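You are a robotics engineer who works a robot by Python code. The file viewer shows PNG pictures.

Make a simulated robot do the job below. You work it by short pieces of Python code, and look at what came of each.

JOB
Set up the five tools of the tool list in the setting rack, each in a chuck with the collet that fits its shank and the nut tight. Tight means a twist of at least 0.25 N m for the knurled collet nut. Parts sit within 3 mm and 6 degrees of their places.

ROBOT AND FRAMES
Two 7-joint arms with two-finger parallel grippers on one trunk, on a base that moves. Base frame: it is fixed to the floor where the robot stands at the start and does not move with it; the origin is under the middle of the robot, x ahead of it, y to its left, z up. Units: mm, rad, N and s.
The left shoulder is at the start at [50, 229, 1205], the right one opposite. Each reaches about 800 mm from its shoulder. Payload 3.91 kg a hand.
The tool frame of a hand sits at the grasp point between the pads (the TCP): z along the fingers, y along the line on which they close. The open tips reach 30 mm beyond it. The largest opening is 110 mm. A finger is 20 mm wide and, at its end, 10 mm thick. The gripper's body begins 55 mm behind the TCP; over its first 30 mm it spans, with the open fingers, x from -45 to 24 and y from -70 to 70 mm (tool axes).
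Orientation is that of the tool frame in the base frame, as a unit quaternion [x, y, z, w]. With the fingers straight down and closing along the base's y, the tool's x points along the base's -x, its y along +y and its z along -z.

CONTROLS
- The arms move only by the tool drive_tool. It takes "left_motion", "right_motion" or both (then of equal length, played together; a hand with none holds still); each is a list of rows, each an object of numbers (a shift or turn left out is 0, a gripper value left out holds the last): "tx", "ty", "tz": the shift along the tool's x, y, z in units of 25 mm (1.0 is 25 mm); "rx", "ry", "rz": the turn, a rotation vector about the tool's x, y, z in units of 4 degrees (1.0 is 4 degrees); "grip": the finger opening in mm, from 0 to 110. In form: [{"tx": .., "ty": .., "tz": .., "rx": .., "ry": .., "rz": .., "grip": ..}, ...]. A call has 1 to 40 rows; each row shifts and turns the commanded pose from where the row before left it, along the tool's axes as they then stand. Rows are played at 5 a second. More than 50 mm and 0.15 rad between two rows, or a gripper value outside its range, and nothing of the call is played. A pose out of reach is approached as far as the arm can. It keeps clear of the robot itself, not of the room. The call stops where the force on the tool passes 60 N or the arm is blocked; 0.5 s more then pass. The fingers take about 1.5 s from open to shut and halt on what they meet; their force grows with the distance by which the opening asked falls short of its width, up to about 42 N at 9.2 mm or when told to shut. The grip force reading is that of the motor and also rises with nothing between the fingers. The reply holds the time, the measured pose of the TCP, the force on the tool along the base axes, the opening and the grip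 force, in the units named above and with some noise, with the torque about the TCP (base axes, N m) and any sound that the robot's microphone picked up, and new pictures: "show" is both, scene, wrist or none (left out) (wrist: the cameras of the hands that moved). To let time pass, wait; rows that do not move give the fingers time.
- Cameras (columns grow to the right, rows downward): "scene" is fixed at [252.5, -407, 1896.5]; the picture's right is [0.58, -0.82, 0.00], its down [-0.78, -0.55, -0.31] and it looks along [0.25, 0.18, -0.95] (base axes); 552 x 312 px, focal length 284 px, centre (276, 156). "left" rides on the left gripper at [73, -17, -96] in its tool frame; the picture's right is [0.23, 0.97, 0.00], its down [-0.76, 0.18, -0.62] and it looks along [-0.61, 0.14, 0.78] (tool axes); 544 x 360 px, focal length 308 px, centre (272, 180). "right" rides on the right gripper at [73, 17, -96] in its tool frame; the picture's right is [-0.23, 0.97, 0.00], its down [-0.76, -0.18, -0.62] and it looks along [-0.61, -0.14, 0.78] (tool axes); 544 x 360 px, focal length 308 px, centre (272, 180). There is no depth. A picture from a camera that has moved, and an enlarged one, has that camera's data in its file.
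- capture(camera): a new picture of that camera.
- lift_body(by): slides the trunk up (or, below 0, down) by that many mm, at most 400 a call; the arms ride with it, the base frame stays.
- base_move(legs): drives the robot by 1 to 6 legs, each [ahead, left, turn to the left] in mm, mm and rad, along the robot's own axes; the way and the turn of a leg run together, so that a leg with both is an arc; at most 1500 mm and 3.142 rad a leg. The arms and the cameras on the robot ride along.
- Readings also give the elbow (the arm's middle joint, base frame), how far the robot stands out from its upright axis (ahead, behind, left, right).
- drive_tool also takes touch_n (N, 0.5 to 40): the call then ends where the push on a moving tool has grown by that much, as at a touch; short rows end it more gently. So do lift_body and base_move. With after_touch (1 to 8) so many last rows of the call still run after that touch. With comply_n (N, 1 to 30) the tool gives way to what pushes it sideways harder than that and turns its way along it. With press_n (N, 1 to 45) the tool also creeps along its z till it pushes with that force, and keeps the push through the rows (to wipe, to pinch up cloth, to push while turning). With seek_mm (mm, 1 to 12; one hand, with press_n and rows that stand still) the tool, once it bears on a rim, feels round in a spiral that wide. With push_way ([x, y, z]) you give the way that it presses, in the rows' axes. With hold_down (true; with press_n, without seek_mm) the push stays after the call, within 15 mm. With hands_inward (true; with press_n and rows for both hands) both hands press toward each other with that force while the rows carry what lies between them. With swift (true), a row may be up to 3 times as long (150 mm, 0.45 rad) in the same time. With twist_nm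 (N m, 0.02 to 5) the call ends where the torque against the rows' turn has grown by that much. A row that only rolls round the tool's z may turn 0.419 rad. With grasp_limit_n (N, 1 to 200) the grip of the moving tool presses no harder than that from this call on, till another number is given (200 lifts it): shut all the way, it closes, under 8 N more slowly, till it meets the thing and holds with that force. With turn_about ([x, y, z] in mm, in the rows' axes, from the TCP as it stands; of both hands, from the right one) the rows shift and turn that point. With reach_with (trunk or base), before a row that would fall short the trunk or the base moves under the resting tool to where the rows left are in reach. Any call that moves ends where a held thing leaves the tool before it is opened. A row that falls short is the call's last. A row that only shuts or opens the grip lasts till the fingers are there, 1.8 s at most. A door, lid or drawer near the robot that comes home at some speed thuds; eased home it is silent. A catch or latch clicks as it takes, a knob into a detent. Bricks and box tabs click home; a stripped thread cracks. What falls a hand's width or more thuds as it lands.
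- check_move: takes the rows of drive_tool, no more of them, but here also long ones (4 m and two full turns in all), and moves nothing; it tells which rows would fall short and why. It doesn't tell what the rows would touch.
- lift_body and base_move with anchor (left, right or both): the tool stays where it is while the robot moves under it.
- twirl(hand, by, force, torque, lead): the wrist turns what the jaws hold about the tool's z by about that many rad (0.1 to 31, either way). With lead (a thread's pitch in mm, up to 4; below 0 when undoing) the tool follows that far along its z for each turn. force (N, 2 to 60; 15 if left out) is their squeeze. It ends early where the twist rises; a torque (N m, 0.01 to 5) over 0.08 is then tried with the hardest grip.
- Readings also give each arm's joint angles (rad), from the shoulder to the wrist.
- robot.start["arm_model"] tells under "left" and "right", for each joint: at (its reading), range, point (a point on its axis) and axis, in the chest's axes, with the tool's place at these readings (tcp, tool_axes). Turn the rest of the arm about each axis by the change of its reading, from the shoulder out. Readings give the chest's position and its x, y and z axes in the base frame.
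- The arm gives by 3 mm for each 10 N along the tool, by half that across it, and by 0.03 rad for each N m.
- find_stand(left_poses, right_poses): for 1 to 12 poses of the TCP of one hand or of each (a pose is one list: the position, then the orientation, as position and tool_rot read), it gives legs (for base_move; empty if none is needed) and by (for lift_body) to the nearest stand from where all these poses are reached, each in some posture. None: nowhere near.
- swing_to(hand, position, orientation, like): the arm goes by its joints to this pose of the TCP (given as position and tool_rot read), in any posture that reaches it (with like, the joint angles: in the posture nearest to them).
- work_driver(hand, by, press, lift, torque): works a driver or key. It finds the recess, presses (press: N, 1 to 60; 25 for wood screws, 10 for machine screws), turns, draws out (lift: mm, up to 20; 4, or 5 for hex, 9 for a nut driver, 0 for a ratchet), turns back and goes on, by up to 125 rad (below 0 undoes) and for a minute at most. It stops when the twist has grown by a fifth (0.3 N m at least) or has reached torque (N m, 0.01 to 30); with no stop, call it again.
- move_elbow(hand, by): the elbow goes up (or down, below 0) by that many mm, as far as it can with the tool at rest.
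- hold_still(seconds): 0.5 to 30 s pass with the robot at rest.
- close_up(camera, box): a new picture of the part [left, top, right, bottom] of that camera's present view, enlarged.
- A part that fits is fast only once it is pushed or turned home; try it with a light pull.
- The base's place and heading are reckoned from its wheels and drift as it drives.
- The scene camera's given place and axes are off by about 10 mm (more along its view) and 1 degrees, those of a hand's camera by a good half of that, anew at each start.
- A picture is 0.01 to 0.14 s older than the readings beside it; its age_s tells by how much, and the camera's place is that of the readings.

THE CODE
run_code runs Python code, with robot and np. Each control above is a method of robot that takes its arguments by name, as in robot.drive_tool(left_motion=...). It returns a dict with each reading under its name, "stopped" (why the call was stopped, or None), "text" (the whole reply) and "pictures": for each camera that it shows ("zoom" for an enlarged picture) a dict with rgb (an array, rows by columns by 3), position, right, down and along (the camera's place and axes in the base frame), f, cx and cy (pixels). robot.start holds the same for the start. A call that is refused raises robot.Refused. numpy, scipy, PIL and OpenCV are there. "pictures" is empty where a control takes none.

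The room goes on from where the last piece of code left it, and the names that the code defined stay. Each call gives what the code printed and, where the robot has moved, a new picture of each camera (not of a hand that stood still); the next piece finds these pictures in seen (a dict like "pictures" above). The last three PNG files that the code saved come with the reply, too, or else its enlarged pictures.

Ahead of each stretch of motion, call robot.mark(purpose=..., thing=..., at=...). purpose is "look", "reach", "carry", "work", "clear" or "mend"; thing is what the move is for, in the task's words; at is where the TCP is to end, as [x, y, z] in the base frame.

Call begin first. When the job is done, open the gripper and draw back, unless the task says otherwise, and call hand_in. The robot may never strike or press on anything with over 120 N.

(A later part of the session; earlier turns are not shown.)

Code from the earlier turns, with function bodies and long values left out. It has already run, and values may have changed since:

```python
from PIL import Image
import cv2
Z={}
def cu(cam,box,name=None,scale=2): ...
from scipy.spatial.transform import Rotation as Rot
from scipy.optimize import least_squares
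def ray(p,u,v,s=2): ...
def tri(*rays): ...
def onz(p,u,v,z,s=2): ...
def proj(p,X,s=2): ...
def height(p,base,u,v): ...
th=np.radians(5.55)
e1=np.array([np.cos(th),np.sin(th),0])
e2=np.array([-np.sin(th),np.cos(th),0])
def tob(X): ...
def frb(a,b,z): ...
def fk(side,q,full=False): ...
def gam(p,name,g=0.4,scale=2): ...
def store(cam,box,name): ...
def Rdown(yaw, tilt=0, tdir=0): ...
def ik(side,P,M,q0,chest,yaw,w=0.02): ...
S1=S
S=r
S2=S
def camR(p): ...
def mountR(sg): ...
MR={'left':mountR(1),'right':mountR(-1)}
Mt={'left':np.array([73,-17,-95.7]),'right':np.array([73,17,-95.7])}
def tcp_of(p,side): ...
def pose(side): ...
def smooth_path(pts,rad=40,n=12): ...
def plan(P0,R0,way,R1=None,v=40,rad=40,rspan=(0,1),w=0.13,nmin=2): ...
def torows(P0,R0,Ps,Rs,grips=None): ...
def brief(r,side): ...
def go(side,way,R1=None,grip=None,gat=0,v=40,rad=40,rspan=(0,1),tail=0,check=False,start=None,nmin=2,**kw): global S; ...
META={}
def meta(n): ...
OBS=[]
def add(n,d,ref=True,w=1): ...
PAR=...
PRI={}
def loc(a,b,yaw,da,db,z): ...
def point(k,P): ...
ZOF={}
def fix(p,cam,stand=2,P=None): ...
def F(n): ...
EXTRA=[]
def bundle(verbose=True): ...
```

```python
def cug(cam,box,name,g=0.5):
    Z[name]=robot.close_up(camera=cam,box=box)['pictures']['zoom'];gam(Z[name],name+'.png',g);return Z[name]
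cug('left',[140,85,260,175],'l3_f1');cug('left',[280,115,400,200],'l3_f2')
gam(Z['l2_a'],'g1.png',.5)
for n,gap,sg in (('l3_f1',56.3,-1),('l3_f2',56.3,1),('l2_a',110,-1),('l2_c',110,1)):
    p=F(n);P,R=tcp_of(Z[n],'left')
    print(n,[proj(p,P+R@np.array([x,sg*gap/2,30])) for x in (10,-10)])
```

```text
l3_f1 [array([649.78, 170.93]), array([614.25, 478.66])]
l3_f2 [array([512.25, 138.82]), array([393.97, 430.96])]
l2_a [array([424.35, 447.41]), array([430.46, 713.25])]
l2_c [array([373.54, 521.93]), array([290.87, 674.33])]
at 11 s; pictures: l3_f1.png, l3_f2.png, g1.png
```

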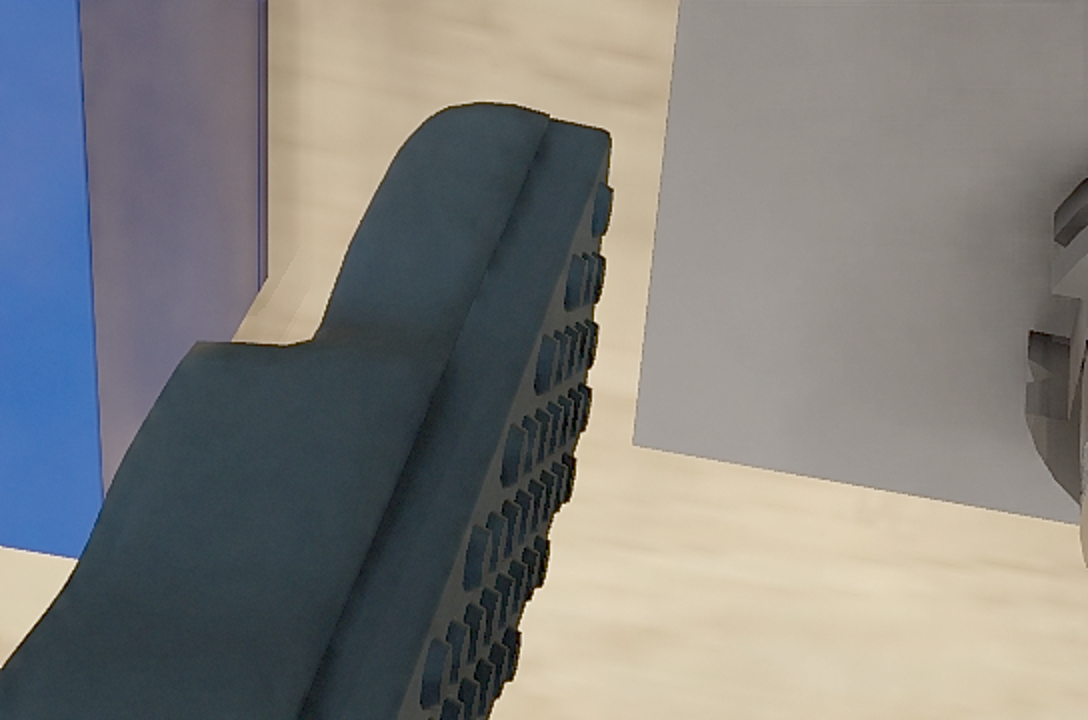

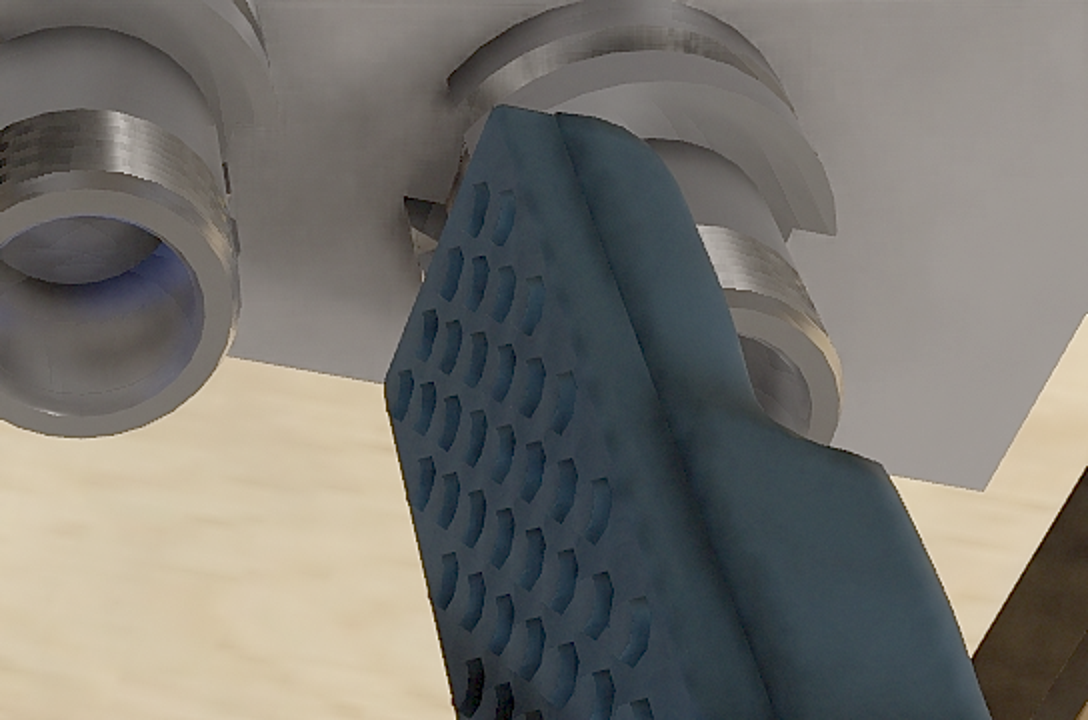

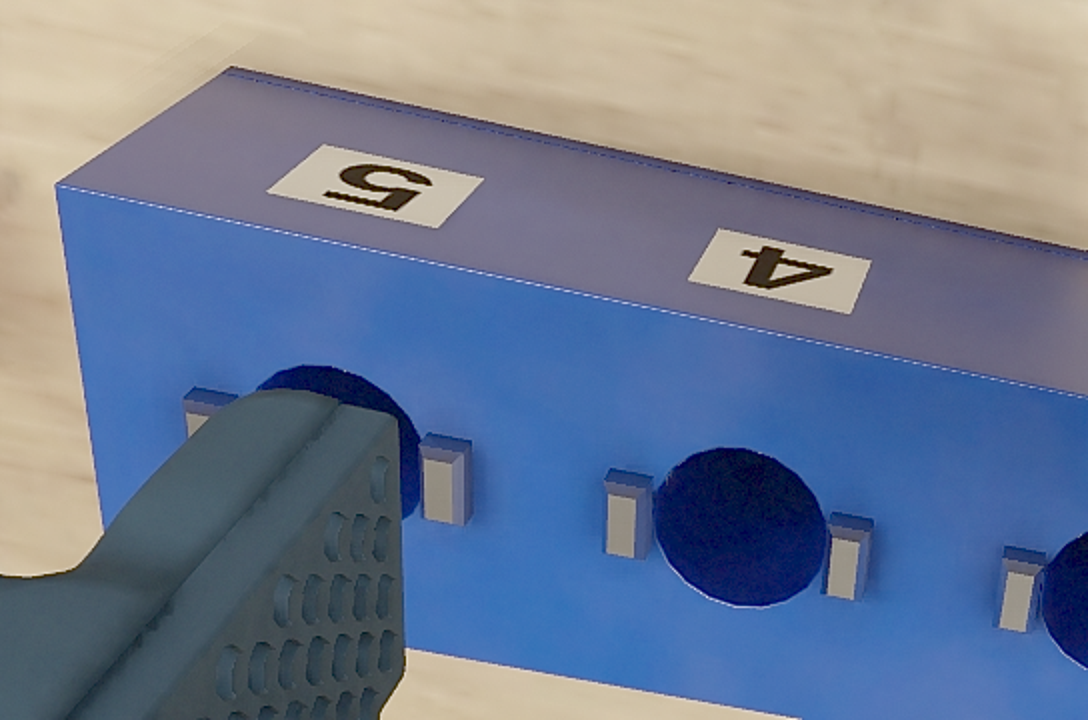

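```python
PAR.update(fw=9,fd=0.6,fz=30)
FOBS=[('l3_f1',56.3,-1,1,611,132),('l3_f2',56.3,1,1,496,104),('l3_f2',56.3,1,-1,384,385),('l2_a',110,-1,1,399,416),('l2_a',110,-1,-1,406,665),('l2_c',110,1,1,359,505),('l2_c',110,1,-1,285,650)]
def fres(P):
    out=[(P['fz']-30)/.5,(P['pitch']-75)/.1]
    for n,gap,sg,sx,u,v in FOBS:
        cam=meta(n)[0];p=fix(Z[n],cam,2,P);T,R=tcp_of(Z[n],cam)
        out+=list((proj(p,T+R@np.array([sx*P['fw'],sg*(gap/2+P['fd']),P['fz']]))-[u,v])/3)
    return out
EXTRA[:]=[fres]
bundle();print(np.array(fres(PAR)))
# chuck geometry from l3_b
p=F('l3_b');zc=PAR['zc']
for nm,pts in dict(bore=[(281,365),(490,372),(385,263),(388,476)],top=[(259,365),(513,372),(385,235),(388,498)]).items():
    X=np.array([onz(p,u,v,zc) for u,v in pts]);print(nm,np.linalg.norm(X-point('CA',PAR),axis=1))
for z in range(-40,-24,2):
    print(z,[np.round(np.linalg.norm((onz(p,u,v,zc+z)-point('CA',PAR))[:2]),1) for u,v in [(237,190),(395,97),(562,250),(218,318)]],[np.round(np.linalg.norm((onz(p,u,v,zc+z)-point('CB',PAR))[:2]),1) for u,v in [(729,303),(885,216),(1038,374),(692,424)]],
      [np.round(np.linalg.norm((onz(p,u,v,zc+z)-point('CA',PAR))[:2]),1) for u,v in [(390,159),(290,205),(490,215)]])
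```

```text
rms 0.6074519775990448
ra 639.57±0.60, rb -259.92±0.31, ryaw 10.48±0.57, zt 798.64±1.00, rh 79.42±0.39, rw 39.85±0.18, rl 195.39±0.13, pitch 75.23±0.04, lw 15.10±0.06, lz0 34.37±0.37, lz1 64.44±0.36, ba 575.60±0.54, bb 100.73±0.29, byaw 11.60±1.09, bh 75.47±0.36, bw 69.90±0.14, bl 100.01±0.13, zc 925.88±1.12, CAa 541.01±0.56, CAb 35.11±0.30, CBa 540.44±0.59, CBb 100.49±0.36, CCa 540.22±0.67, CCb 166.16±0.61, CDa 610.84±0.75, CDb 68.94±0.46, CEa 610.83±1.01, CEb 134.23±0.75, leftt0 -1.51±0.48, leftr0 -0.89±1.13, leftt1 1.84±0.18, leftr1 -0.69±0.92, leftt2 -1.39±0.93, leftr2 7.73±0.64, rightt0 -0.00±4.00, rightr0 -0.00±7.00, rightt1 0.00±4.00, rightr1 -0.00±7.00, rightt2 0.00±4.00, rightr2 0.00±7.00, scenet0 -4.60±4.47, scener0 0.17±3.76, scenet1 -0.38±3.80, scener1 7.12±3.64, scenet2 15.55±2.49, scener2 -9.47±1.12, o00 2.45±0.39, o01 0.03±0.44, o02 -1.02±1.05, o10 0.00±8.00, o11 0.00±8.00, o12 0.00±10.00, fw 9.53±0.12, fd 1.02±0.26, fz 30.05±0.50
  bad ('s_rack', 'RTfr') [1.97 3.28]
[ 0.1   2.32  0.13  0.11 -0.21  0.27  0.34 -0.72 -0.33  0.02 -0.04  1.53  0.6  -0.65 -0.43 -0.61]
bore [12.21 12.17 11.67 12.7 ]
top [14.77 14.86 14.63 15.43]
-40 [np.float64(22.3), np.float64(21.0), np.float64(22.8), np.float64(24.3)] [np.float64(20.8), np.float64(20.8), np.float64(25.3), np.float64(22.9)] [np.float64(13.8), np.float64(15.5), np.float64(14.8)]
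-38 [np.float64(22.4), np.float64(21.3), np.float64(22.8), np.float64(24.0)] [np.float64(21.4), np.float64(21.2), np.float64(24.7), np.float64(23.0)] [np.float64(14.2), np.float64(15.7), np.float64(15.0)]
-36 [np.float64(22.4), np.float64(21.7), np.float64(22.7), np.float64(23.6)] [np.float64(21.9), np.float64(21.7), np.float64(24.1), np.float64(23.1)] [np.float64(14.6), np.float64(15.8), np.float64(15.2)]
-34 [np.float64(22.5), np.float64(22.1), np.float64(22.7), np.float64(23.3)] [np.float64(22.5), np.float64(22.2), np.float64(23.5), np.float64(23.2)] [np.float64(15.1), np.float64(16.0), np.float64(15.4)]
-32 [np.float64(22.6), np.float64(22.5), np.float64(22.7), np.float64(23.0)] [np.float64(23.0), np.float64(22.7), np.float64(22.9), np.float64(23.4)] [np.float64(15.5), np.float64(16.2), np.float64(15.6)]
-30 [np.float64(22.7), np.float64(22.9), np.float64(22.6), np.float64(22.7)] [np.float64(23.6), np.float64(23.2), np.float64(22.4), np.float64(23.6)] [np.float64(15.9), np.float64(16.4), np.float64(15.9)]
-28 [np.float64(22.8), np.float64(23.2), np.float64(22.6), np.float64(22.4)] [np.float64(24.2), np.float64(23.7), np.float64(21.8), np.float64(23.8)] [np.float64(16.4), np.float64(16.6), np.float64(16.1)]
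-26 [np.float64(22.9), np.float64(23.6), np.float64(22.6), np.float64(22.1)] [np.float64(24.7), np.float64(24.2), np.float64(21.3), np.float64(24.0)] [np.float64(16.8), np.float64(16.8), np.float64(16.4)]
at 11 s; pictures: none, as the robot has not moved
```

```python
zf=zc-31
for nm,pn,pts in (('CA','l3_b',[(237,190),(218,318),(562,265)]),('CB','l3_b',[(729,303),(692,424),(1038,374)]),('CC','l3_c',[(749,220),(718,308)]),('CD','l3_c',[(232,447),(219,490),(411,478)]),('CE','l3_f2',[(836,236),(413,234)]),('CD','l_chucks',[(368,533),(526,525)]),('CE','l_chucks',[(753,547),(584,553)])):
    p=F(pn);c=tob(point(nm,PAR))
    print(nm,[ (np.round(tob(onz(p,u,v,zf))[:2]-c[:2],1)) for u,v in pts])
p=F('l3_a');zr=PAR['zt']+PAR['rh'];c=tob(point('H1',PAR));print(c)
print('hole',[np.round(np.linalg.norm((tob(onz(p,u,v,zr))-c)[:2]),1) for u,v in [(455,393),(392,450),(515,559)]])
for dz in (7,8,9,10): print(dz,[np.round(tob(onz(p,u,v,zr+dz))[:2]-c[:2],1) for u,v in [(322,446),(352,450),(333,503),(362,508),(570,493),(600,495),(574,547),(603,551)]])
print('key foot',[np.round(tob(onz(p,u,v,zr))[:2]-c[:2],1) for u,v in [(332,415),(382,423),(392,498),(575,459),(624,467),(629,540)]])
```

```text
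CA [array([ -7.7, -21.3]), array([  8.2, -21.3]), array([-8. , 20.9])]
CB [array([ -7.7, -22. ]), array([  8.4, -21.9]), array([-8.1, 21.1])]
CC [array([-10.1, -26.5]), array([  8.3, -24.4])]
CD [array([ -7.4, -21.4]), array([  4.3, -22.1]), array([-8.7, 21.1])]
CE [array([-8.9, 21. ]), array([  1.3, -25.6])]
CD [array([ -1.1, -23.9]), array([-9.6, 19.8])]
CE [array([-9. , 21.1]), array([ -0.7, -26.2])]
[ 637.99 -109.47  878.06]
hole [np.float64(16.4), np.float64(15.9), np.float64(17.0)]
7 [array([ -4.4, -23.8]), array([ -4.8, -18.8]), array([  7., -24.]), array([  7., -19.]), array([-4.5, 18.1]), array([-5.2, 23.3]), array([ 6.9, 17.7]), array([ 6.6, 22.9])]
8 [array([ -5. , -23.2]), array([ -5.4, -18.2]), array([  6.4, -23.4]), array([  6.3, -18.5]), array([-5.1, 18.5]), array([-5.8, 23.8]), array([ 6.2, 18.2]), array([ 5.9, 23.3])]
9 [array([ -5.6, -22.6]), array([ -6. , -17.6]), array([  5.7, -22.8]), array([  5.6, -17.9]), array([-5.7, 19. ]), array([-6.5, 24.2]), array([ 5.5, 18.6]), array([ 5.2, 23.7])]
10 [array([ -6.3, -22. ]), array([ -6.6, -17. ]), array([  5.1, -22.2]), array([  5. , -17.3]), array([-6.3, 19.4]), array([-7.1, 24.6]), array([ 4.9, 19.1]), array([ 4.6, 24.2])]
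key foot [array([ -6.8, -25.1]), array([ -7.2, -16.6]), array([  8.2, -17.4]), array([-7.5, 16.5]), array([-7.8, 25.1]), array([ 7.7, 24.9])]
at 11 s; pictures: none, as the robot has not moved
```

```python
RY=PAR['ryaw']/1000
cA=tob(point('CA',PAR))
robot.mark(purpose='reach',thing='chuck for place 5',at=list(frb(cA[0],cA[1],929)))
go('left',[(cA[0],cA[1],990),(cA[0],cA[1],929)],Rdown(RY),grip=46,v=30)
print(cA)
cug('left',[170,80,380,240],'l4_a',.7)
```

```text
t=12.7 left abz [540.17  35.96 929.01] yaw 0.5 zaxis [-0.01  0.07] F [1.23 0.28 0.  ] T [0.01, -0.01, 0.01] gap 46.3 gf 0.1 q [1.318, 1.23, -1.592, 2.112, -1.778, 1.395, -2.234] elb [ 340.56  250.84 1177.7 ]
   >> None | left joints allow a turn about the tool's z of: [0.698, -5.236]
[541.01  35.11 925.88]
at 13 s; pictures: scene, left, l4_a.png
```

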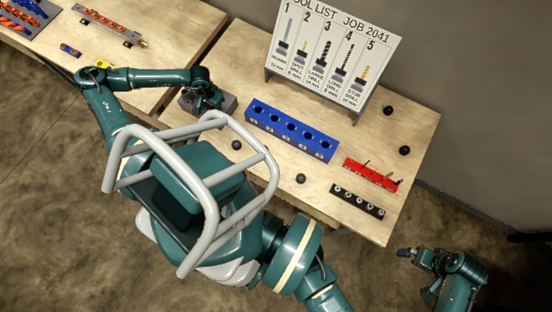

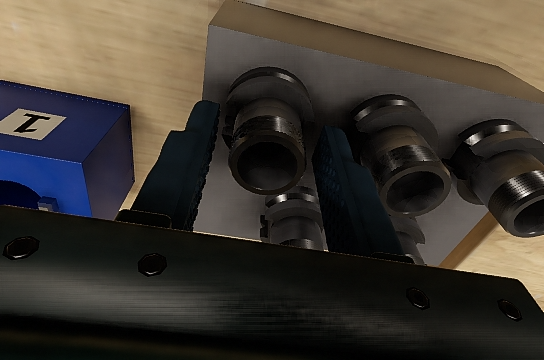

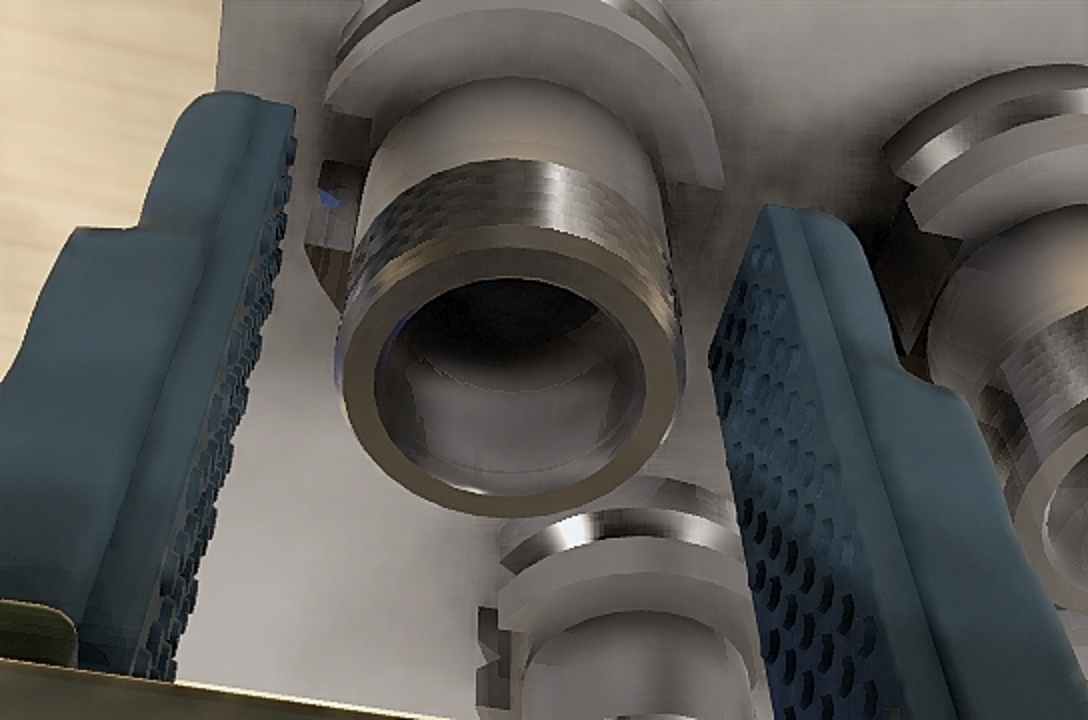

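```python
from scipy.ndimage import map_coordinates, gaussian_filter
def circ(c,r,n=90,ax=None,a0=0,a1=2*np.pi):
    t=np.linspace(a0,a1,n,endpoint=False)
    u,v=e1,e2
    if ax is not None:
        ax=ax/np.linalg.norm(ax);u=e1-ax*(e1@ax);u/=np.linalg.norm(u);v=np.cross(ax,u)
    return np.asarray(c)+r*(np.outer(np.cos(t),u)+np.outer(np.sin(t),v))
def overlay(n,circles,name='ov.png',g=0.6,pts=()):
    p=F(n);im=(255*(p['rgb']/255.)**g).astype(np.uint8)
    im=cv2.resize(im,None,fx=2,fy=2,interpolation=cv2.INTER_CUBIC)
    for c,r in circles:
        for u,v in proj(p,circ(c,r,60)):
            if abs(u)<5000 and abs(v)<5000: cv2.circle(im,(int(round((u-.5)*8)),int(round((v-.5)*8))),10,(0,255,0),-1,cv2.LINE_AA,3)
    for X in pts:
        u,v=proj(p,X);cv2.drawMarker(im,(int(u),int(v)),(255,0,0),cv2.MARKER_CROSS,12,1)
    Image.fromarray(im).save(name)
def fitc(n,c0,r,free='xy',search=(2.0,1.0,0.5),pol=0,arc=(0,2*np.pi),P=None,verbose=True,dz=0):
    # fit a level circle (radius r) to image edges; free: 'xy','xyz','xyr'
    p=fix(Z[n],*meta(n),P=P);g=gaussian_filter((p['rgb']/255.)**0.6,(0.8,0.8,0))
    c=np.array(c0,float);N=72
    for sr in search:
        offs=np.linspace(-sr,sr,41)
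        prof=[]
        for o in offs:
            uv=proj(p,circ(c,r+o,N,None,*arc),1)
            prof.append(np.stack([map_coordinates(g[...,k],[uv[:,1]-.5,uv[:,0]-.5],order=1,mode='nearest') for k in range(3)],-1))
        prof=np.array(prof);gr=np.gradient(prof,axis=0)
        G=np.linalg.norm(gr,axis=2) if pol==0 else np.maximum(0,pol*gr.mean(2))
        G=G*np.exp(-.5*(offs/sr/0.9)**2)[:,None]
        k=G.argmax(0);st=G.max(0);ok=(k>0)&(k<40)&(st>0.25*np.median(st))
        t=np.linspace(arc[0],arc[1],N,endpoint=False)
        X=c+(r+offs[k])[:,None]*(np.outer(np.cos(t),e1)+np.outer(np.sin(t),e2))
        X=X[ok];d=X-p['position']
        def f(x):
            z=c[2]+(x[2] if 'z' in free else 0);rr=r+(x[2] if 'r' in free else 0)
            Y=p['position']+d*((z-p['position'][2])/d[:,2])[:,None]
            return np.r_[np.linalg.norm(Y[:,:2]-c[:2]-x[:2],axis=1)-rr,1e-3*x[2]]
        s=least_squares(f,np.zeros(3),loss='cauchy',f_scale=0.12)
        c=c+[s.x[0],s.x[1],s.x[2] if 'z' in free else 0]
        if 'r' in free: r+=s.x[2]
    inl=np.mean(np.abs(s.fun[:-1])<0.2)*ok.mean()
    if verbose: print(n,'circle',tob(c),'r %.2f'%r,'inl %.2f'%inl)
    return c,r,inl
c,r,_=fitc('l3_b',point('CA',PAR),12.2,'xyr')
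c,r,_=fitc('l4_a',point('CA',PAR),12.2,'xyr')
overlay('l4_a',[(point('CA',PAR),12.2),(point('CA',PAR),15),(point('CA',PAR)-[0,0,31],23)])
print(S['left_position'],pose('left')[0])
```

```text
l3_b circle [541.52  35.19 925.88] r 12.20 inl 0.94
l4_a circle [540.77  35.72 925.88] r 12.12 inl 0.86
[534.3, 88.6, 930.3] [534.16  88.04 929.01]
at 13 s; pictures: ov.png
```

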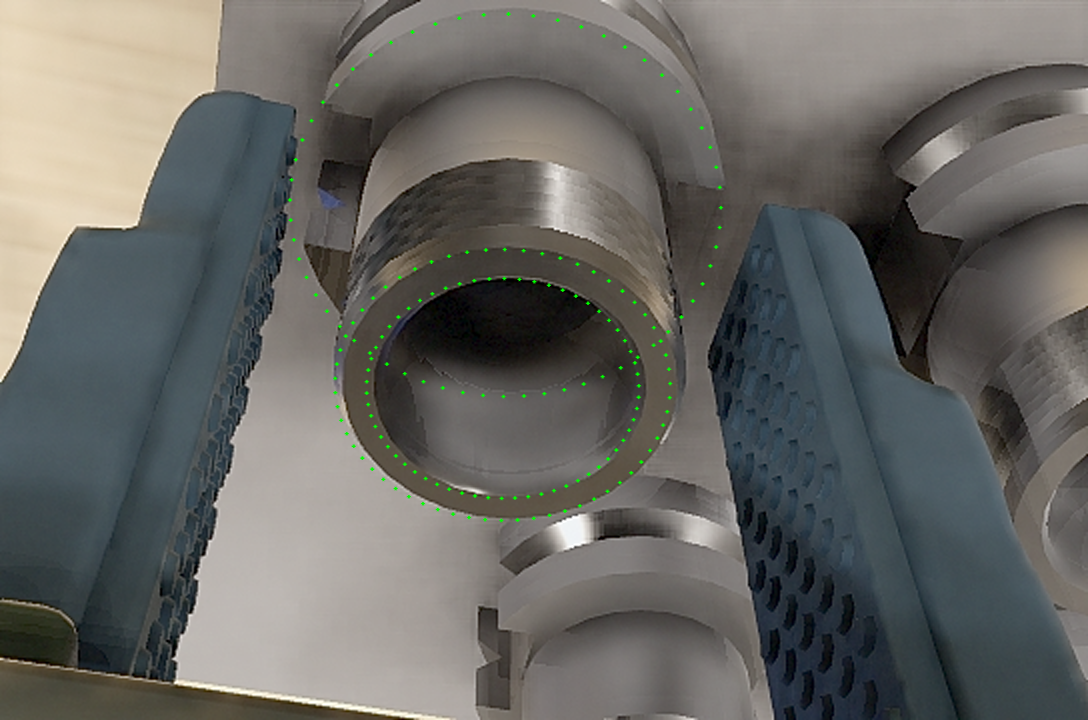

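```python
def grip(side,g,n=0,**kw):
    global S
    S=robot.drive_tool(**{side+'_motion':[{'grip':g}]+[{}]*n},**kw);brief(S,side);return S
def H(i): return tob(point('H%d'%i,PAR))
grip('left',0)
P,R=pose('left');pb=tob(P)
h=H(5);print(h)
robot.mark(purpose='carry',thing='chuck for place 5',at=list(frb(h[0],h[1],933)))
go('left',[(pb[0],pb[1],1042),(h[0],h[1],1042),(h[0],h[1],1015)],Rdown(RY),v=40,rad=[30,20],tail=2)
cug('left',[150,20,400,240],'l5_a',.7)
```

```text
t=13.4 left abz [540.2   35.92 928.92] yaw 0.5 zaxis [0.01 0.05] F [-0.49 -0.96  0.4 ] T [0.0, -0.01, 0.02] gap 31.9 gf 42.4 q [1.318, 1.232, -1.592, 2.112, -1.778, 1.395, -2.234] elb [ 340.56  250.84 1177.7 ]
   >> None | left joints allow a turn about the tool's z of: [0.698, -5.236]
[ 641.14 -410.38  878.06]
t=17.5 left abz [ 641.74 -409.73 1015.59] yaw 0.5 zaxis [-0.06  0.22] F [ 0.25 -0.53 -5.1 ] T [0.02, -0.02, 0.02] gap 31.9 gf 42.0 q [1.566, -0.283, -1.56, 0.922, -1.583, 1.578, -1.929] elb [ 516.84 -136.32 1202.4 ]
   >> None | left joints allow a turn about the tool's z of: [1.047, -4.887]
at 18 s; pictures: scene, left, l5_a.png
```

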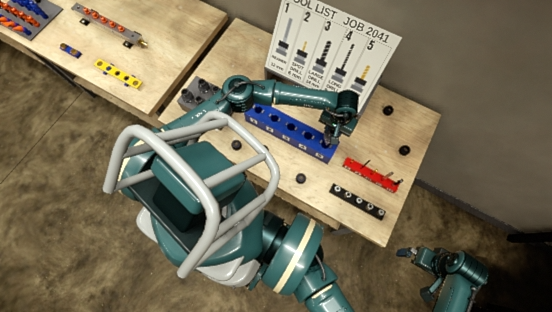

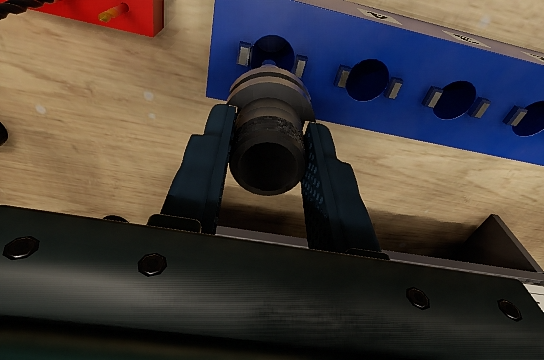

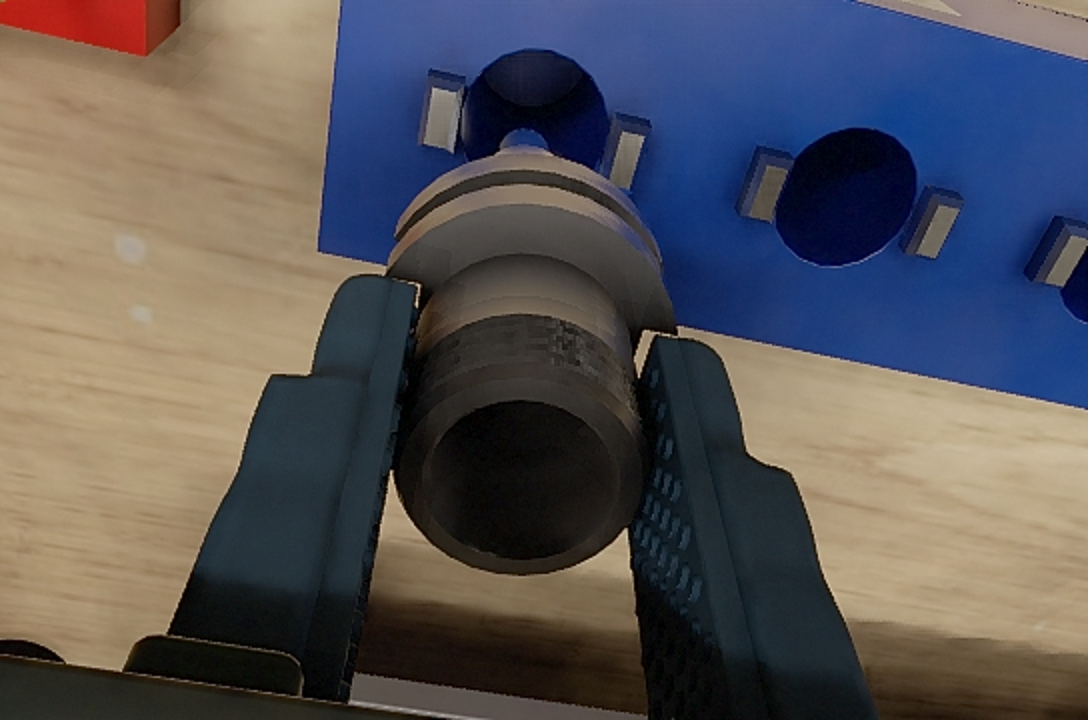

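```python
P,R=pose('left')
c5,_,_=fitc('l5_a',point('H5',PAR),16.3,'xyr',arc=(np.radians(70),np.radians(290)))
c4,_,_=fitc('l5_a',point('H4',PAR),16.3,'xyr');print(H(4),H(5))
ct,_,_=fitc('l5_a',P-[0,0,3.1],12.15,'xy')
cf,_,_=fitc('l5_a',P-[0,0,34.1],23,'xy',arc=(np.radians(115),np.radians(245)))
print(tob(P))
overlay('l5_a',[(c5,16.3),(c4,16.3),(ct,12.15),(cf,23)])
```

```text
l5_a circle [ 641.17 -407.47  878.06] r 17.24 inl 0.90
l5_a circle [ 639.8  -331.71  878.06] r 16.54 inl 0.92
[ 640.36 -335.15  878.06] [ 641.14 -410.38  878.06]
l5_a circle [ 642.56 -409.73 1012.49] r 12.15 inl 0.71
l5_a circle [ 641.99 -409.75  981.49] r 23.00 inl 0.99
[ 641.74 -409.73 1015.59]
at 18 s; pictures: ov.png
```

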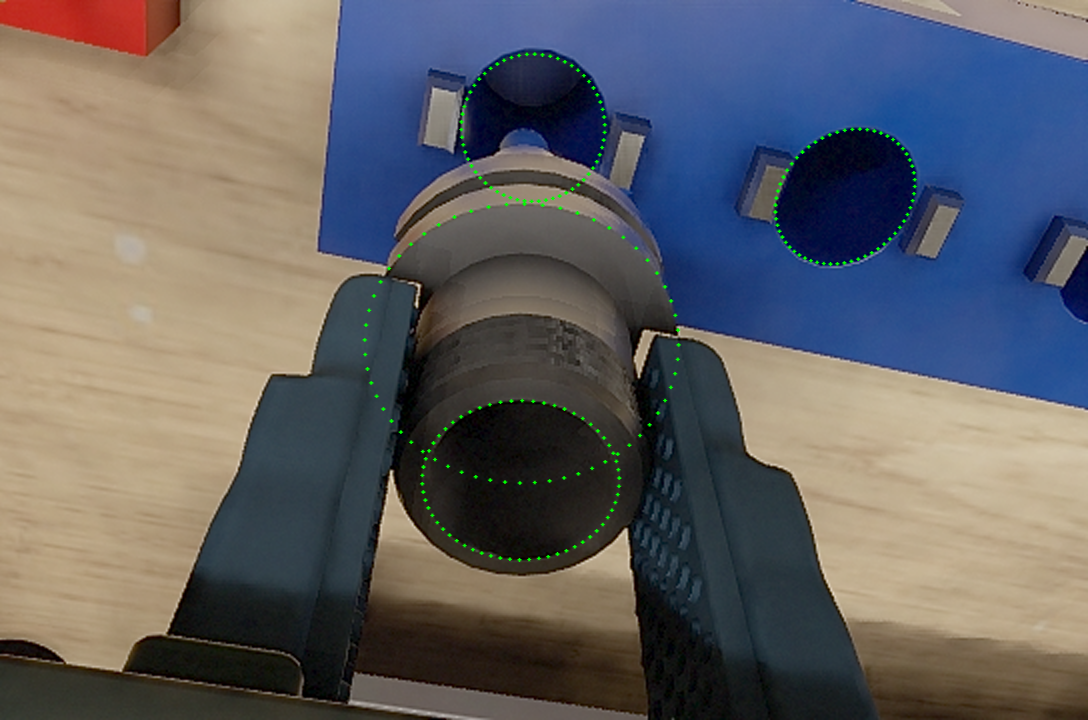

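```python
store('left',[320,40,544,190],'l5_b')
for i,d in ((3,(0,3,0)),(2,(0,3,0))):
    c,_,_=fitc('l5_b',point('H%d'%i,PAR)+frb(*d),16.5,'xy');print(H(i))
print(tob(onz(F('l5_a'),318,251,878.06)),tob(point('RTbr',PAR)))
for n,hs in (('l2_a',[4]),('l2_b',[1,2,3]),('l3_a',[1])):
    for i in hs: fitc(n,point('H%d'%i,PAR),16.5,'xyr');print('   ',H(i))
print(S['text'])
for n in ('l2','l2_a','l2_b','l2_c'): print(Z[n]['position'],Z[n]['age_s'])
```

```text
l5_b circle [ 639.01 -255.59  878.06] r 16.50 inl 0.78
[ 639.57 -259.92  878.06]
l5_b circle [ 638.33 -179.56  878.06] r 16.50 inl 0.58
[ 638.78 -184.7   878.06]
[ 681.01 -452.17  878.06] [ 681.46 -454.88  878.06]
l2_a circle [ 640.59 -335.25  878.06] r 16.46 inl 0.94
    [ 640.36 -335.15  878.06]
l2_b circle [ 638.16 -109.35  878.06] r 16.46 inl 0.90
    [ 637.99 -109.47  878.06]
l2_b circle [ 639.   -184.7   878.06] r 16.43 inl 1.00
    [ 638.78 -184.7   878.06]
l2_b circle [ 639.79 -259.99  878.06] r 16.46 inl 0.97
    [ 639.57 -259.92  878.06]
l3_a circle [ 638.18 -109.42  878.06] r 16.43 inl 0.89
    [ 637.99 -109.47  878.06]
clock: 17.5
left_position: [678.7, -346.3, 1015.2]
left_tool_rot: [-0.052, 0.999, 0.001, 0.0]
left_force: [0.3, -0.5, -5.1]
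left_mean force: [-0.26, -0.03, -4.95]
left_ft_torque: [0.02, -0.02, 0.02]
left_finger_gap: 31.9
left_gripper_force: 42.0
left_joint angles: [1.566, -0.283, -1.56, 0.922, -1.583, 1.578, -1.929]
left_elbow: [527.6, -85.7, 1202.4]
right_position: [461.5, -769.7, 1053.1]
right_tool_rot: [-0.048, 0.999, -0.001, -0.001]
right_force: [0.1, -0.9, 0.0]
right_mean force: [-0.36, 0.15, 0.03]
right_ft_torque: [-0.01, -0.04, -0.01]
right_finger_gap: 110.0
right_gripper_force: 0.1
right_joint angles: [1.04, 2.159, -1.178, 2.004, 1.806, -1.4, -0.12]
right_elbow: [165.3, -745.3, 1291.9]
left joints allow a turn about the tool's z of: [1.047, -4.887]
trunk travel left (down, up): [-425.0, 78.0]
robot x, y, heading: [197.4, -241.2, 0.099]
stands out: [514.0, 295.0, 295.0, 622.0]
chest position: [198.6, -242.9, 1204.2]
chest axes: [[0.9953, 0.0965, -0.0004], [-0.0965, 0.9953, 0.0001], [0.0004, 0.0, 1.0]]
stops so far: 1
[ 478.6 -239.2 1239.9] 0.085
[ 478.6 -239.2 1239.9] 0.085
[ 478.6 -239.2 1239.9] 0.085
[ 478.6 -239.2 1239.9] 0.085
at 18 s; pictures: 070_zoom.png
```

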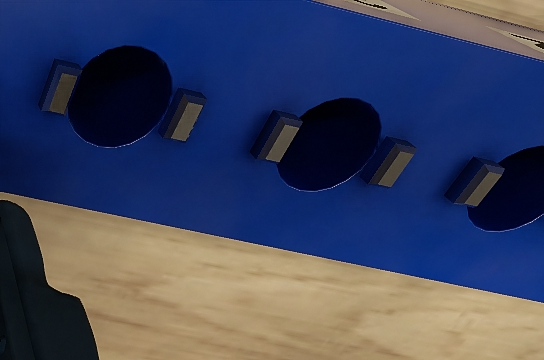

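```python
def addc(n,k,c0,r,**kw):
    c,_,inl=fitc(n,c0,r,'xy',**kw);u,v=proj(F(n),c);OBS.append((n,k,float(u),float(v),1.5));return c
# replace hand-picked centres by fitted ones
for i,o in enumerate(list(OBS)):
    if o[1][0] in 'HC' and o[0][0]=='l':
        c,_,inl=fitc(o[0],point(o[1],PAR),16.45 if o[1][0]=='H' else 12.15,'xy',verbose=False)
        if inl>.6:
            u,v=proj(F(o[0]),c);OBS[i]=(o[0],o[1],float(u),float(v),1.5)
addc('l5_a','H4',c4,16.55);addc('l5_a','H5',c5,16.55,arc=(np.radians(110),np.radians(250)))
addc('l5_b','H3',frb(639,-255.6,878.06),16.55);addc('l5_b','H2',frb(638.3,-179.6,878.06),16.55)
add('l5_a',dict(RTbr=(318,251)))
addc('l4_a','CA',point('CA',PAR),12.15)
_fix=fix
def F(n,P=None):
    P=PAR if P is None else P
    q=_fix(Z[n],*meta(n),P=P);k=n.split('_')[0]
    if 'v%s0'%k in P: q['position']=q['position']+frb(*[P['v%s%d'%(k,i)] for i in range(3)])
    return q
def bundle(verbose=True):
    keys=list(PAR)
    names=sorted(set(o[0] for o in OBS))
    def res(x):
        P=dict(zip(keys,x));cams={n:F(n,P) for n in names};out=[]
        pts={k:point(k,P) for k in set(o[1] for o in OBS)}
        for n,k,u,v,w in OBS:
            e=proj(cams[n],pts[k])-[u,v]
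            out+=list(e*w/(2.5 if k[0] in 'CH' else 1.5))
        out+=[P[k]/s for k,s in PRI.items()]
        for f in EXTRA: out+=list(f(P))
        return np.array(out)
    s=least_squares(res,np.array([PAR[k] for k in keys],float),loss='soft_l1',f_scale=1.5)
    cov=np.linalg.pinv(s.jac.T@s.jac);PAR.update(zip(keys,s.x))
    r_=res(s.x)
    print('rms',np.sqrt(np.mean(r_[:2*len(OBS)]**2)))
    if verbose: print(', '.join('%s %.2f±%.2f'%(k,x,np.sqrt(c)) for k,x,c in zip(keys,s.x,np.diag(cov))))
    for i,o in enumerate(OBS):
        if np.hypot(*r_[2*i:2*i+2])>2.5: print('  bad',o[:2],r_[2*i:2*i+2])
def slack(k,s=1.5):
    for i in range(3): PAR['v%s%d'%(k,i)]=0;PRI['v%s%d'%(k,i)]=s
for k in ('l2','l3','l4','l5'): slack(k)
bundle()
```

```text
l5_a circle [ 639.79 -331.54  878.06] r 16.55 inl 0.94
l5_a circle [ 640.35 -407.42  878.06] r 16.55 inl 1.00
l5_b circle [ 639.02 -255.59  878.06] r 16.55 inl 0.83
l5_b circle [ 638.33 -179.5   878.06] r 16.55 inl 0.58
l4_a circle [540.75  35.72 925.88] r 12.15 inl 0.90
rms 0.5463452639852814
ra 638.63±1.04, rb -258.61±0.86, ryaw 13.06±1.95, zt 801.35±1.30, rh 79.06±0.38, rw 39.75±0.15, rl 194.63±0.28, pitch 74.99±0.09, lw 15.04±0.06, lz0 34.14±0.37, lz1 64.04±0.38, ba 573.93±1.16, bb 100.17±0.94, byaw 13.95±2.17, bh 75.11±0.38, bw 69.54±0.18, bl 99.40±0.23, zc 928.57±1.23, CAa 539.86±1.09, CAb 34.99±0.87, CBa 539.05±1.16, CBb 99.74±0.94, CCa 538.30±1.24, CCb 164.47±1.08, CDa 609.28±1.19, CDb 68.78±0.94, CEa 608.59±1.37, CEb 133.76±1.08, leftt0 -1.39±0.49, leftr0 -1.63±1.51, leftt1 1.75±0.24, leftr1 0.10±1.54, leftt2 -1.42±0.94, leftr2 5.38±1.54, rightt0 0.00±4.00, rightr0 -0.00±7.00, rightt1 0.00±4.00, rightr1 -0.00±7.00, rightt2 0.00±4.00, rightr2 0.00±7.00, scenet0 -3.20±4.48, scener0 -1.09±3.77, scenet1 2.64±4.01, scener1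 7.58±3.70, scenet2 14.26±2.60, scener2 -11.82±2.06, o00 2.47±1.00, o01 0.19±1.05, o02 -1.45±1.03, o10 0.00±8.00, o11 0.00±8.00, o12 -0.00±10.00, fw 9.51±0.11, fd 1.05±0.26, fz 30.05±0.50, vl20 -0.53±0.89, vl21 1.34±0.85, vl22 0.91±0.51, vl30 -1.05±0.95, vl31 -0.04±0.85, vl32 0.67±0.44, vl40 0.73±1.16, vl41 -0.39±0.86, vl42 0.45±1.35, vl50 0.79±0.99, vl51 -0.85±0.92, vl52 -0.47±0.70
  bad ('s_rack', 'RTfr') [2.06 3.48]
at 18 s; pictures: none, as the robot has not moved
```

```python
RY=PAR['ryaw']/1000
def raw(X,k): return tob(X)-np.array([PAR['v%s%d'%(k,i)] for i in range(3)])
h=raw(point('H5',PAR),'l5');print(h)
off=np.array([0.4,0.0]) # chuck axis minus TCP
go('left',[(h[0]-off[0],h[1]-off[1],990),(h[0]-off[0],h[1]-off[1],948)],Rdown(RY),v=25)
def down(side,dz,step=3,touch=6,**kw):
    global S
    P,R=pose(side);n=int(np.ceil(abs(dz)/step));t=R.T@np.array([0,0,-dz/n])/25
    S=robot.drive_tool(**{side+'_motion':[dict(tx=float(t[0]),ty=float(t[1]),tz=float(t[2]))]*n},touch_n=touch,**kw);brief(S,side);return S
down('left',18,step=3,touch=8)
cug('left',[150,20,400,240],'l6_a',.7)
```

```text
[ 639.8  -407.73  880.87]
t=19.1 left abz [ 639.7  -409.    945.75] yaw 1.1 zaxis [-0.05  0.05] F [-0.05  0.51 -4.8 ] T [0.01, 0.0, 0.0] gap 31.9 gf 42.2 q [1.452, -0.286, -1.639, 0.904, -1.641, 1.473, -1.927] elb [ 513.3  -134.47 1168.2 ]
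   >> None | left joints allow a turn about the tool's z of: [1.047, -4.887]
t=21.1 left abz [ 638.3  -408.31  933.24] yaw 0.9 zaxis [-0.07  0.08] F [-1.  -0.  -2.6] T [-0.03, -0.01, -0.02] gap 31.9 gf 42.2 q [1.428, -0.29, -1.655, 0.894, -1.651, 1.452, -1.932] elb [ 512.96 -137.96 1160.5 ]
   >> stopped in row 6 (left hand): the force on the tool changed by as much as was asked; the commanded pose now lies on the row's line, as far along as the tool got | left joints allow a turn about the tool's z of: [1.047, -4.887] / stopped in row 6 (left hand): the force on the tool changed by as much as was asked; the commanded pose now lies on the row's line, as far along as the tool got
at 21 s; pictures: scene, left, l6_a.png
```

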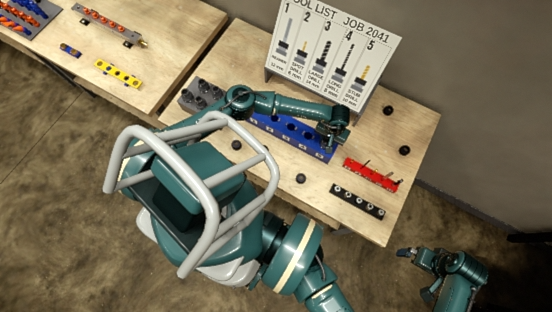

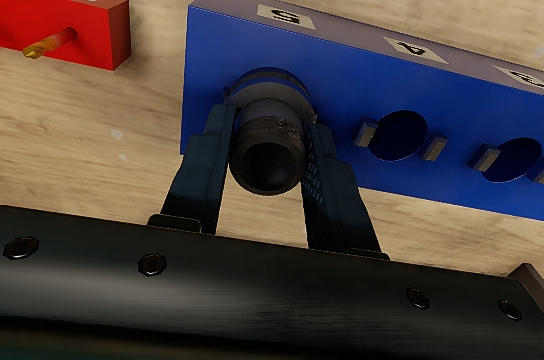

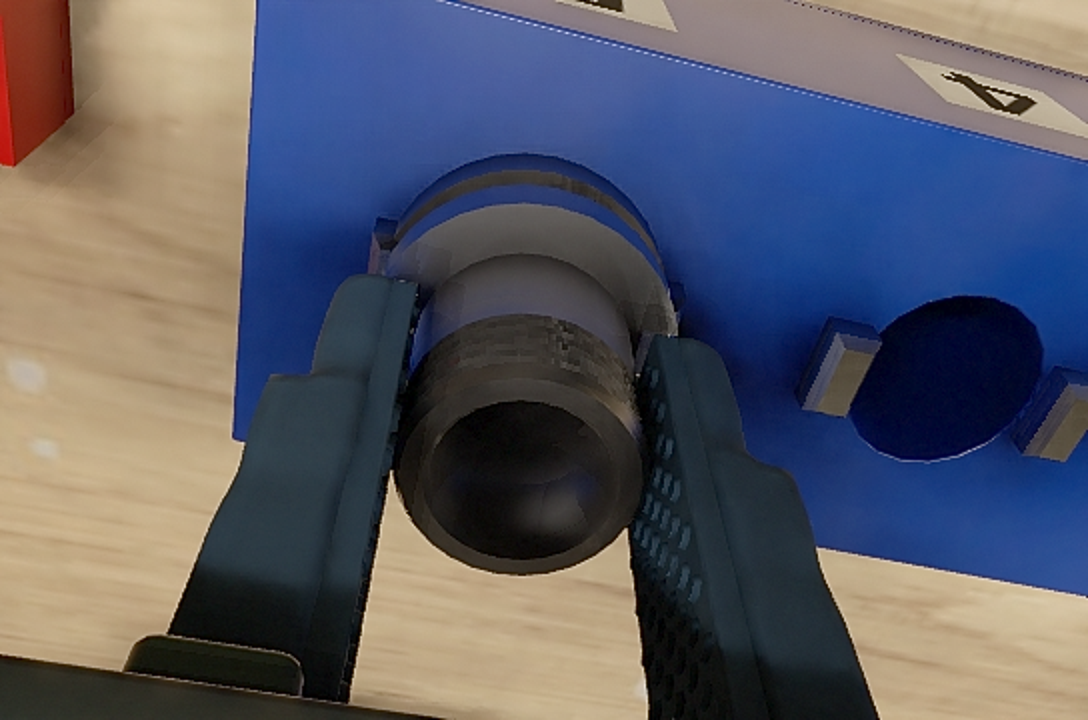

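```python
nv=[6]
def snap(side,box,g=.7,save=True):
    nv[0]+=1;n='%s%d_a'%(side[0],nv[0])
    Z[n]=robot.close_up(camera=side,box=box)['pictures']['zoom']
    Z[n[:-2]]=robot.capture(camera=side)['pictures'][side]
    if save: gam(Z[n],n+'.png',g)
    return n
def reach_chuck(k,place):
    pb=tob(pose('left')[0])
    robot.mark(purpose='clear',thing='chuck',at=list(frb(pb[0],pb[1],985)))
    grip('left',46)
    c=raw(point(k,PAR),'l4')
    robot.mark(purpose='reach',thing='chuck for place %d'%place,at=list(frb(c[0],c[1],931)))
    go('left',[(pb[0],pb[1],995),(c[0],c[1],995),(c[0],c[1],930.5)],Rdown(RY),v=42,rad=28)
    n=snap('left',[150,20,400,240])
    P,R=pose('left');cc,_,_=fitc(n,frb(*c),12.15,'xy');print('chuck-TCP',tob(cc-P))
    return tob(cc-P)
addc('l6_a','H4',point('H4',PAR),16.45);add('l6_a',dict(RTbr=(232,438),L4TR=(912,76),L4BR=(896,53),L4TL=(1043,131),L5TL=(678,31)),w=.5)
OBS[:]=[o for o in OBS if not(o[0]=='l6_a' and o[1][0]=='L')]
slack('l6')
off=reach_chuck('CD',4)
```

```text
l6_a circle [ 639.65 -332.3   880.4 ] r 16.45 inl 0.57
t=21.7 left abz [ 638.72 -408.35  933.06] yaw 0.9 zaxis [-0.05  0.06] F [-0.15  0.52 -0.4 ] T [0.0, -0.02, -0.01] gap 45.7 gf 0.1 q [1.428, -0.29, -1.655, 0.89, -1.651, 1.452, -1.932] elb [ 512.96 -137.96 1160.5 ]
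   >> None | left joints allow a turn about the tool's z of: [1.047, -4.887]
t=25.6 left abz [609.06  69.27 929.05] yaw 0.8 zaxis [-0.09 -0.1 ] F [-0.56  0.46 -0.5 ] T [-0.02, -0.03, 0.03] gap 45.7 gf 0.1 q [1.445, 1.134, -1.676, 1.812, -1.674, 1.372, -2.436] elb [ 371.38  242.32 1180.1 ]
   >> None | left joints allow a turn about the tool's z of: [0.524, -5.411]
l7_a circle [609.03  69.79 928.13] r 12.15 inl 0.79
chuck-TCP [-0.04  0.52 -0.92]
at 26 s; pictures: scene, left, l7_a.png
```

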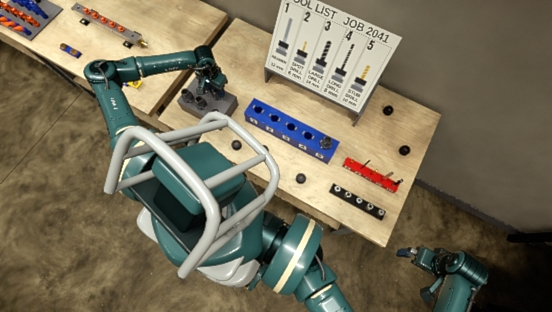

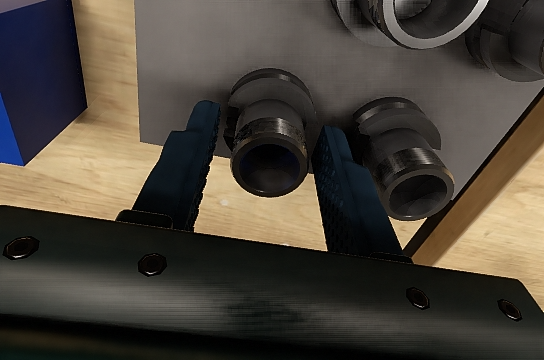

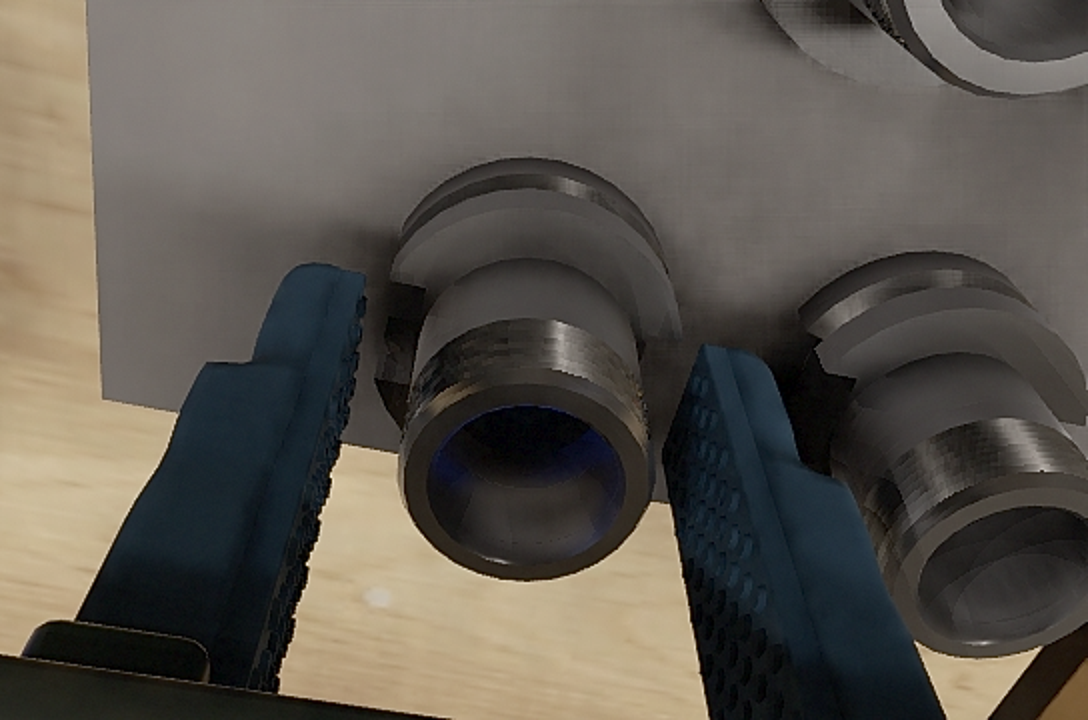

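```python
def carry_chuck(place,off,bias=(0.6,0.5)):
    grip('left',0)
    pb=tob(pose('left')[0]);h=H(place)[:2]+bias-np.array([off[0],0])
    robot.mark(purpose='carry',thing='chuck for place %d'%place,at=list(frb(h[0],h[1],933)))
    go('left',[(pb[0],pb[1],1042),(h[0],h[1],1042),(h[0],h[1],951)],Rdown(RY),v=40,rad=[30,25],tail=1)
    n=snap('left',[150,20,480,240])
    P,R=pose('left')
    if place>1:
        c,_,inl=fitc(n,point('H%d'%(place-1),PAR),16.45,'xy')
        d=tob(c)-H(place-1);print('view offset',d)
    else: d=np.zeros(3)
    err=H(place)[:2]+d[:2]-tob(P)[:2]-[off[0],0];print('to go',err)
    return err
err=carry_chuck(4,off)
```

```text
t=26.3 left abz [609.11  69.54 929.09] yaw 0.9 zaxis [-0.07 -0.07] F [-0.01 -0.1   0.2 ] T [0.04, 0.03, 0.02] gap 32.0 gf 42.4 q [1.445, 1.134, -1.676, 1.812, -1.674, 1.372, -2.436] elb [ 371.38  242.32 1180.1 ]
   >> None | left joints allow a turn about the tool's z of: [0.524, -5.411]
t=30.4 left abz [ 639.38 -332.85  951.49] yaw 0.9 zaxis [-0.12 -0.17] F [-1.  -0.  -4.6] T [-0.01, -0.01, 0.0] gap 32.0 gf 42.2 q [1.482, -0.01, -1.646, 1.25, -1.63, 1.471, -1.862] elb [ 533.13  -53.41 1175.6 ]
   >> None | left joints allow a turn about the tool's z of: [1.047, -4.887]
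l8_a circle [ 636.05 -259.25  880.4 ] r 16.45 inl 0.65
view offset [-2.58 -0.65  0.  ]
to go [-2.31 -1.39]
at 30 s; pictures: scene, left, l8_a.png
```

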